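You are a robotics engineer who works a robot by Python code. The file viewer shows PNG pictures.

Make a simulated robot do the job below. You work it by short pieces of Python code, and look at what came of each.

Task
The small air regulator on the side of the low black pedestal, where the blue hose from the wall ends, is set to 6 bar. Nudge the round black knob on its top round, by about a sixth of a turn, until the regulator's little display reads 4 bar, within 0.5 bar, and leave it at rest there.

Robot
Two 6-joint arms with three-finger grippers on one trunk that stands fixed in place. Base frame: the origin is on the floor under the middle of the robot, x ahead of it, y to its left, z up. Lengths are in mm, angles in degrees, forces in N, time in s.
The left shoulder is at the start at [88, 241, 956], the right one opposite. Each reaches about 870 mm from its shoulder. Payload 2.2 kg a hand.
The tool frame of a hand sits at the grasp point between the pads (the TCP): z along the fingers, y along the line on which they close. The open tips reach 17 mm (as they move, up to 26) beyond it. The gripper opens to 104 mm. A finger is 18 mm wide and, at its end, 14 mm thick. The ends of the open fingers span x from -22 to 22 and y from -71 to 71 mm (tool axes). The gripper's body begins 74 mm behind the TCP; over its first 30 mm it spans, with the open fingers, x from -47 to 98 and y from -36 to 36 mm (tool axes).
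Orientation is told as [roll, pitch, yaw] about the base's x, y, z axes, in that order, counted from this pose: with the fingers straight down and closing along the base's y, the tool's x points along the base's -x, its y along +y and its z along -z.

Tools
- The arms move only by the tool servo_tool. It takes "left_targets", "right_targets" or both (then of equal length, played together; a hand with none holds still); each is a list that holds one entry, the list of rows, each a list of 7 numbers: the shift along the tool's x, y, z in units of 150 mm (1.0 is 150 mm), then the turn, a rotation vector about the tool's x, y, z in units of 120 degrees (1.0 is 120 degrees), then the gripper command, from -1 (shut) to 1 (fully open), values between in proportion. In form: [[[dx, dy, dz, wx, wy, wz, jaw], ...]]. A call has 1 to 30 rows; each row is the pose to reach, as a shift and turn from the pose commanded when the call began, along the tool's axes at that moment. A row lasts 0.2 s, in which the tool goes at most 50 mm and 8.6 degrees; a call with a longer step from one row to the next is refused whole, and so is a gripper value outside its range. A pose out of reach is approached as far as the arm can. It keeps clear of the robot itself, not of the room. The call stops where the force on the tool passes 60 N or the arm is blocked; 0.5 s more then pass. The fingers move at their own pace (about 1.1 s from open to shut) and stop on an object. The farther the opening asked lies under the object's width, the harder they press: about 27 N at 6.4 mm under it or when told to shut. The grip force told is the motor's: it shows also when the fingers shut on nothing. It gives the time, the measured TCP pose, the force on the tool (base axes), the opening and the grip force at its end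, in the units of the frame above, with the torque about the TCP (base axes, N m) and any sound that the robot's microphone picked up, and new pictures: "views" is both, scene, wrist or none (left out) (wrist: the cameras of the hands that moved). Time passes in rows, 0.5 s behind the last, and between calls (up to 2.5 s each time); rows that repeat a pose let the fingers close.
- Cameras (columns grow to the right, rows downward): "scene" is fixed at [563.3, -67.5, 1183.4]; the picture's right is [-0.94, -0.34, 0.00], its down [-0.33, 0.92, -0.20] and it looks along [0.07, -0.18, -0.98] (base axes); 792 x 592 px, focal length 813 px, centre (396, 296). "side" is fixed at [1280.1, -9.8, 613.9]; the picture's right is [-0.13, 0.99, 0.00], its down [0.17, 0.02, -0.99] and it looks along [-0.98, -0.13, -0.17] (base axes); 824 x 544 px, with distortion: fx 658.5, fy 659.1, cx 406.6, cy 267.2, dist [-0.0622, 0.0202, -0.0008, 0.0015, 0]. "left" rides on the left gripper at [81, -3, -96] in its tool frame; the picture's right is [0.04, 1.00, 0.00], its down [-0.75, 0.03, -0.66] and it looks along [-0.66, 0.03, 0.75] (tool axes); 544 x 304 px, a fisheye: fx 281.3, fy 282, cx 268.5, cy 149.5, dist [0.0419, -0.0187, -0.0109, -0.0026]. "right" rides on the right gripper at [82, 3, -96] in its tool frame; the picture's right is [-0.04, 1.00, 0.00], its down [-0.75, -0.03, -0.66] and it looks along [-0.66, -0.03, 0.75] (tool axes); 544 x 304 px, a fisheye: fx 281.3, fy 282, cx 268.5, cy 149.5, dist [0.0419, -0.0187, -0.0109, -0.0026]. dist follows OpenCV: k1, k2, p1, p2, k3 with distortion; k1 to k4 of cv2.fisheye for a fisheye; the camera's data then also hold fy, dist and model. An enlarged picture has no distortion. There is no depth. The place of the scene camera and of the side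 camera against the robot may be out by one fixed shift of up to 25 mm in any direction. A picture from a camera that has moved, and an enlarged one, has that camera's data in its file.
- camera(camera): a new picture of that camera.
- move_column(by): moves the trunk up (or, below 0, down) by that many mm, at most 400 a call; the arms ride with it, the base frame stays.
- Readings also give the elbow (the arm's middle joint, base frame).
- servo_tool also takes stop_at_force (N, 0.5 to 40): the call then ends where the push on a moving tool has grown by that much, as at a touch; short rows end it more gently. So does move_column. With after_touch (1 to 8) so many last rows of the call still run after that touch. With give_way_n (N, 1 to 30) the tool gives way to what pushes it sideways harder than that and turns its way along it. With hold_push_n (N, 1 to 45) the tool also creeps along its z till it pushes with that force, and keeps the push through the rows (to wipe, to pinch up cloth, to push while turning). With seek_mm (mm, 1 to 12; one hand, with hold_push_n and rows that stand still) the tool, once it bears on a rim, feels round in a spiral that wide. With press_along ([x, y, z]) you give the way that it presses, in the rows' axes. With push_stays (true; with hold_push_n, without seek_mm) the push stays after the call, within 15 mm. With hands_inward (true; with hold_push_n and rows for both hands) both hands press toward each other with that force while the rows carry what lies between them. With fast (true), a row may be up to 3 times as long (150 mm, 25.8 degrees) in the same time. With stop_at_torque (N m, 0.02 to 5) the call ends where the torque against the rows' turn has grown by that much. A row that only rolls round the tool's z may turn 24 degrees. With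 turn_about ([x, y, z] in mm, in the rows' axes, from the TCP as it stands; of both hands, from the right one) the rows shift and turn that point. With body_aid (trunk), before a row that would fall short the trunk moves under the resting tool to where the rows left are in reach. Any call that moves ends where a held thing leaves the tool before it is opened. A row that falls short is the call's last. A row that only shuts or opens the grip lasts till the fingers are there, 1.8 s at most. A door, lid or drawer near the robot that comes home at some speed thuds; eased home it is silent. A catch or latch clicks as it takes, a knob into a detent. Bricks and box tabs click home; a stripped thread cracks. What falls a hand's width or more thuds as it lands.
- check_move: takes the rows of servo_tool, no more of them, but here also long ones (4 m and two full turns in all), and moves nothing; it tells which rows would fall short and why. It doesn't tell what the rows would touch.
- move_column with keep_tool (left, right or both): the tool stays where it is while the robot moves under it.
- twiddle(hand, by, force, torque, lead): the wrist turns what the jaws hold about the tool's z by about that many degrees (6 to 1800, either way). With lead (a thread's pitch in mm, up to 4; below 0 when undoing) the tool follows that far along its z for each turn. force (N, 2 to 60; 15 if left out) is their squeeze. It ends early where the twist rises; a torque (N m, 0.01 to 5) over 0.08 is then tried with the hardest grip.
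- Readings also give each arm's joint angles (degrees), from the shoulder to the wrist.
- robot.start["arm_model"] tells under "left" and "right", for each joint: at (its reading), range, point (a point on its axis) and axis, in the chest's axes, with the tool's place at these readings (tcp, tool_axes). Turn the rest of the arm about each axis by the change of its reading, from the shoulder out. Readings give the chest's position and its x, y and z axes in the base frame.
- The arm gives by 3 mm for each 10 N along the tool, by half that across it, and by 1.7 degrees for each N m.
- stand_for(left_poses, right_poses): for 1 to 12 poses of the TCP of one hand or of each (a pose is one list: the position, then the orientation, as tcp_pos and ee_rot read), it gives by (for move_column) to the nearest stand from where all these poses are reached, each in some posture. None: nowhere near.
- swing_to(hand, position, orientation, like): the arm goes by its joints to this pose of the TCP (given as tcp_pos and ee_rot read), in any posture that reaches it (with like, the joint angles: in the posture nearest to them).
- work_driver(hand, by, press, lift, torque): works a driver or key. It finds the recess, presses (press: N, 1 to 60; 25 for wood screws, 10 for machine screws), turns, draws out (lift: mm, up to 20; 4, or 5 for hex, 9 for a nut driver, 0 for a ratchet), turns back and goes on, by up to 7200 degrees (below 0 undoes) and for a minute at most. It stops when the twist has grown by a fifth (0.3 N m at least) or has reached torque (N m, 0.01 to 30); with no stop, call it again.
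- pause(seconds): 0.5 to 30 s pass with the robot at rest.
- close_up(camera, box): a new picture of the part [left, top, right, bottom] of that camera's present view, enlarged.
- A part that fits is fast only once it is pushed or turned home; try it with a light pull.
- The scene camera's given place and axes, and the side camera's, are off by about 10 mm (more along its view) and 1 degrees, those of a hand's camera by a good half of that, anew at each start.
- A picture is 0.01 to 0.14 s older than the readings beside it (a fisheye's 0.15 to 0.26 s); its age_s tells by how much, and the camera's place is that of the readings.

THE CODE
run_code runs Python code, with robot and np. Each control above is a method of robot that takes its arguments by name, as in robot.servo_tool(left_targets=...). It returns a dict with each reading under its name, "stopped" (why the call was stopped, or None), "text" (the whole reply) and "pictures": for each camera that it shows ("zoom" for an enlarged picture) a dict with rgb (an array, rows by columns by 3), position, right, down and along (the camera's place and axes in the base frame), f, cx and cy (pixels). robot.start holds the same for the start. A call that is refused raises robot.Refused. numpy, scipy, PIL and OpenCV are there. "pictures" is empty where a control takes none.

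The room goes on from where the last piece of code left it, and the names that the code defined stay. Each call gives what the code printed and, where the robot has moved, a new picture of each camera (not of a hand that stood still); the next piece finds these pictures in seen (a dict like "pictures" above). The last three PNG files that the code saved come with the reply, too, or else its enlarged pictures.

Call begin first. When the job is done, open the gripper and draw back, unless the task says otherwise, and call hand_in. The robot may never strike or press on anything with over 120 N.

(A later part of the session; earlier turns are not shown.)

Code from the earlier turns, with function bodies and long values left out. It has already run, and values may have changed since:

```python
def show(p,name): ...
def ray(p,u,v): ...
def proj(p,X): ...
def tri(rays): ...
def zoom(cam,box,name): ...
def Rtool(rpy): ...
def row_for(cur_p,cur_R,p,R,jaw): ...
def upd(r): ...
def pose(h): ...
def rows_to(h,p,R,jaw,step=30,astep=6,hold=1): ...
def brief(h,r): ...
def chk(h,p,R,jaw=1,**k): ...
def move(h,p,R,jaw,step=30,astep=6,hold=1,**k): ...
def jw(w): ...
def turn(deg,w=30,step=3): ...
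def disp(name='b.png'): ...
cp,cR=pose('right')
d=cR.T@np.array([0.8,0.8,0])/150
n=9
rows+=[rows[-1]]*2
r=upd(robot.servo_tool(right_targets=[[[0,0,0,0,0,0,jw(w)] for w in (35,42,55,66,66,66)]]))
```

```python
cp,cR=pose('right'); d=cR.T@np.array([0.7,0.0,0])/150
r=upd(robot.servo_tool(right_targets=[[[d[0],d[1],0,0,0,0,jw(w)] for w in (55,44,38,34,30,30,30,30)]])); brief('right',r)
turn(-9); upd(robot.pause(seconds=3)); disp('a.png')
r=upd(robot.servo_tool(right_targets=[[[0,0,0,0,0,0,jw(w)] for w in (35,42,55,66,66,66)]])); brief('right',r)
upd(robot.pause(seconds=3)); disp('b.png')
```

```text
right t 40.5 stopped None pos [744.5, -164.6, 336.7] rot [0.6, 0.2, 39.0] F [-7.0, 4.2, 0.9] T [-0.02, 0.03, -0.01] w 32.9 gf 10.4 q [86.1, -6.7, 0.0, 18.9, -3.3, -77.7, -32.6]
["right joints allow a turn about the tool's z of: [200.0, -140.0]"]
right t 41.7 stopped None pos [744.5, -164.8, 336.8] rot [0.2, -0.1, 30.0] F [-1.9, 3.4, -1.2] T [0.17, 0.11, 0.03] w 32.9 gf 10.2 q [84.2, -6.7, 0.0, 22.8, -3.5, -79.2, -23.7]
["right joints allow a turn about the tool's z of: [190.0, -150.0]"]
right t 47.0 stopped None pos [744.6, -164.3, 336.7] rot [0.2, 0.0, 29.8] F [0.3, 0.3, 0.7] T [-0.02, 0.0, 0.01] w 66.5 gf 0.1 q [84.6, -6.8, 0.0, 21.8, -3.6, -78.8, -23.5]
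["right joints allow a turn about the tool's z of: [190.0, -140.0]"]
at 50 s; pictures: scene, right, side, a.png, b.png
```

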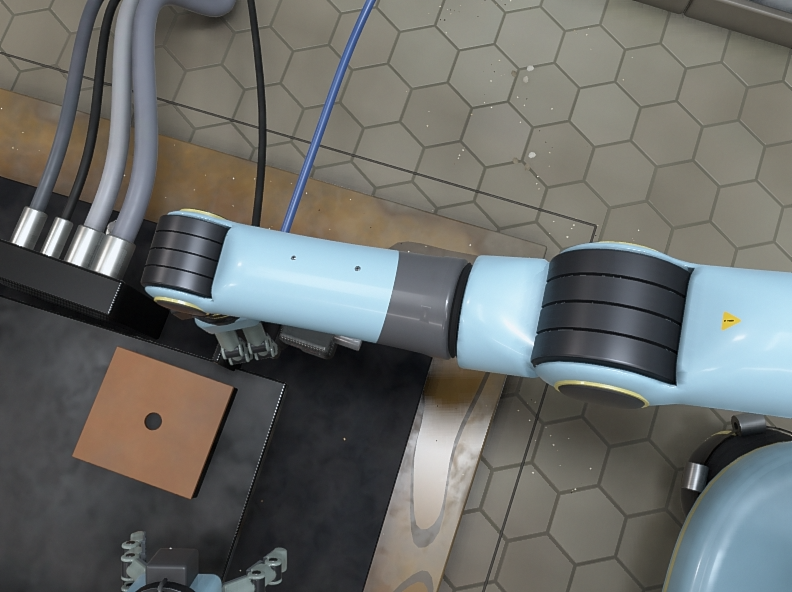

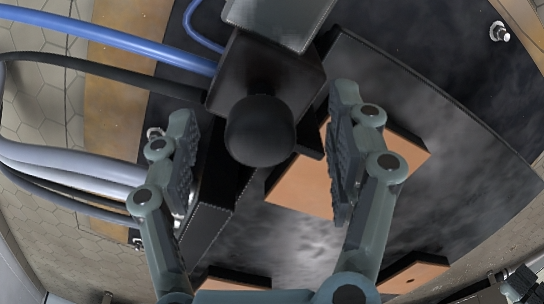

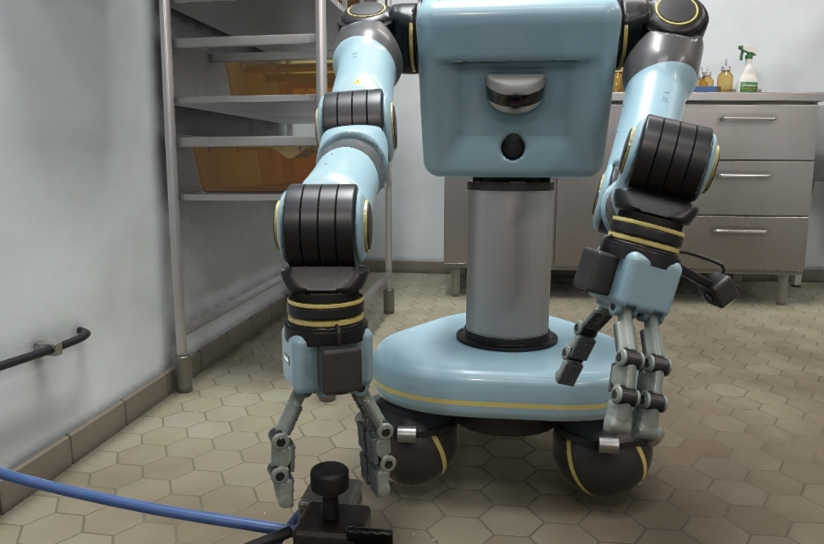

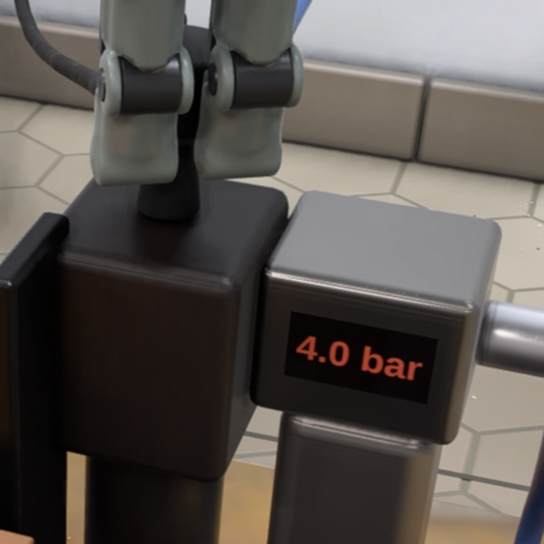

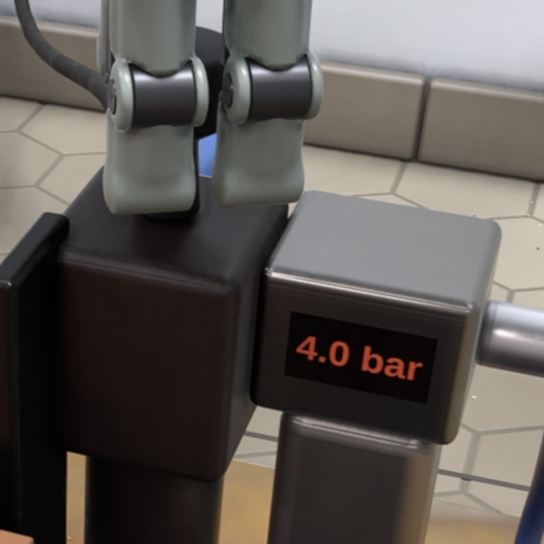

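```python
cp,cR=pose('right')
t=chk('right',cp+[0,0,65],cR,jw(66),step=10); print(t)
move('right',cp+[0,0,65],cR,jw(66),step=10)
pr,Rr=[670,-270,490],Rtool([0,-18,0])
t=chk('right',pr,Rr); print(t)
if 'every row' in t: move('right',pr,Rr,1,step=20,hold=3)
upd(robot.pause(seconds=5)); disp('b.png')
```

```text
every row is in reach
right t 51.8 stopped None pos [745.0, -165.8, 401.8] rot [0.2, 0.0, 29.8] F [0.2, 0.1, -0.6] T [0.0, -0.01, 0.01] w 66.5 gf 0.1 q [80.3, -7.1, 0.0, 42.1, -4.1, -94.8, -24.6]
["right joints allow a turn about the tool's z of: [190.0, -140.0]"]
every row is in reach
right t 54.1 stopped None pos [668.0, -269.3, 490.0] rot [-0.2, -18.0, 0.2] F [1.3, 0.8, 0.2] T [0.01, 0.0, 0.01] w 104.0 gf 0.1 q [57.7, 4.9, 0.0, 98.4, 4.9, -110.2, 0.5]
["right joints allow a turn about the tool's z of: [170.0, -170.0]"]
at 59 s; pictures: scene, right, side, b.png
```

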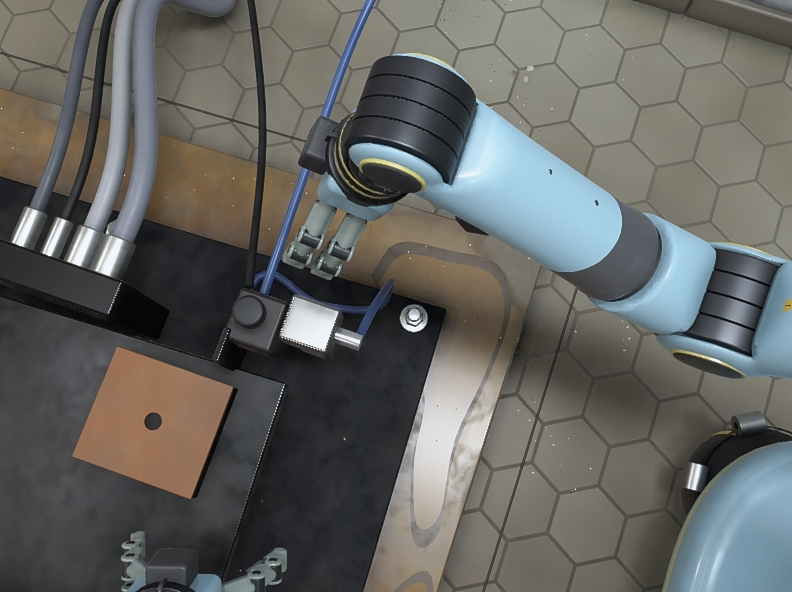

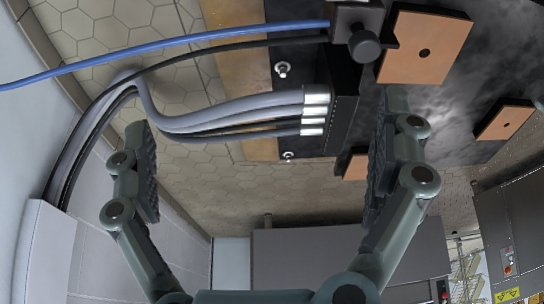

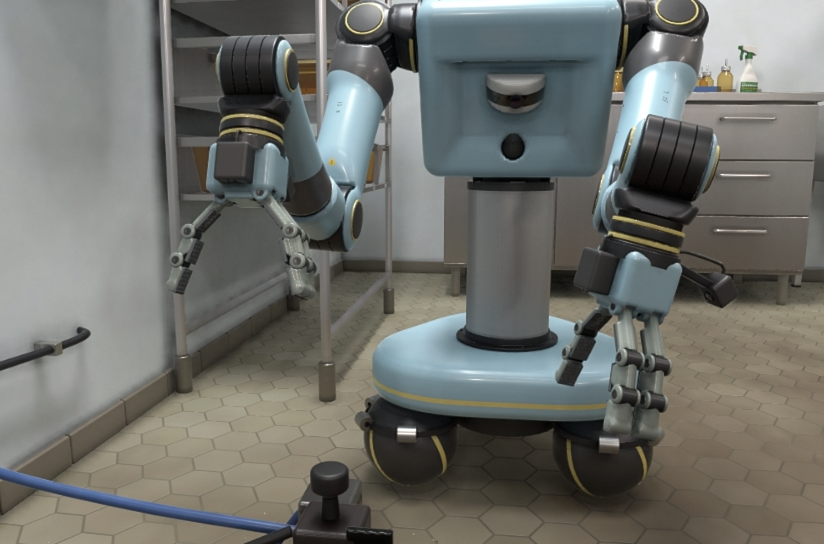

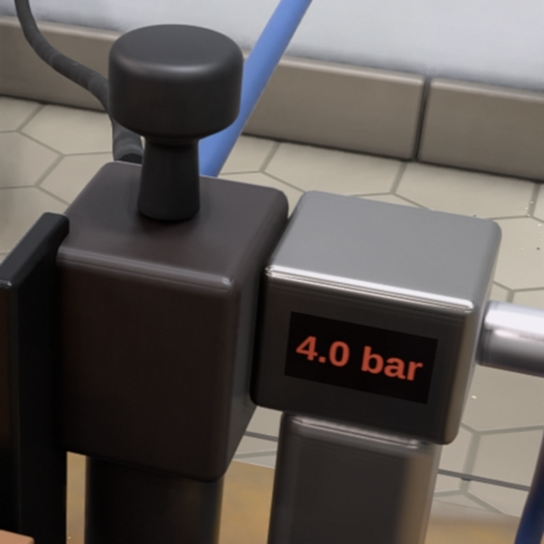

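Request:
hand_in()

```text
Handed in.
```

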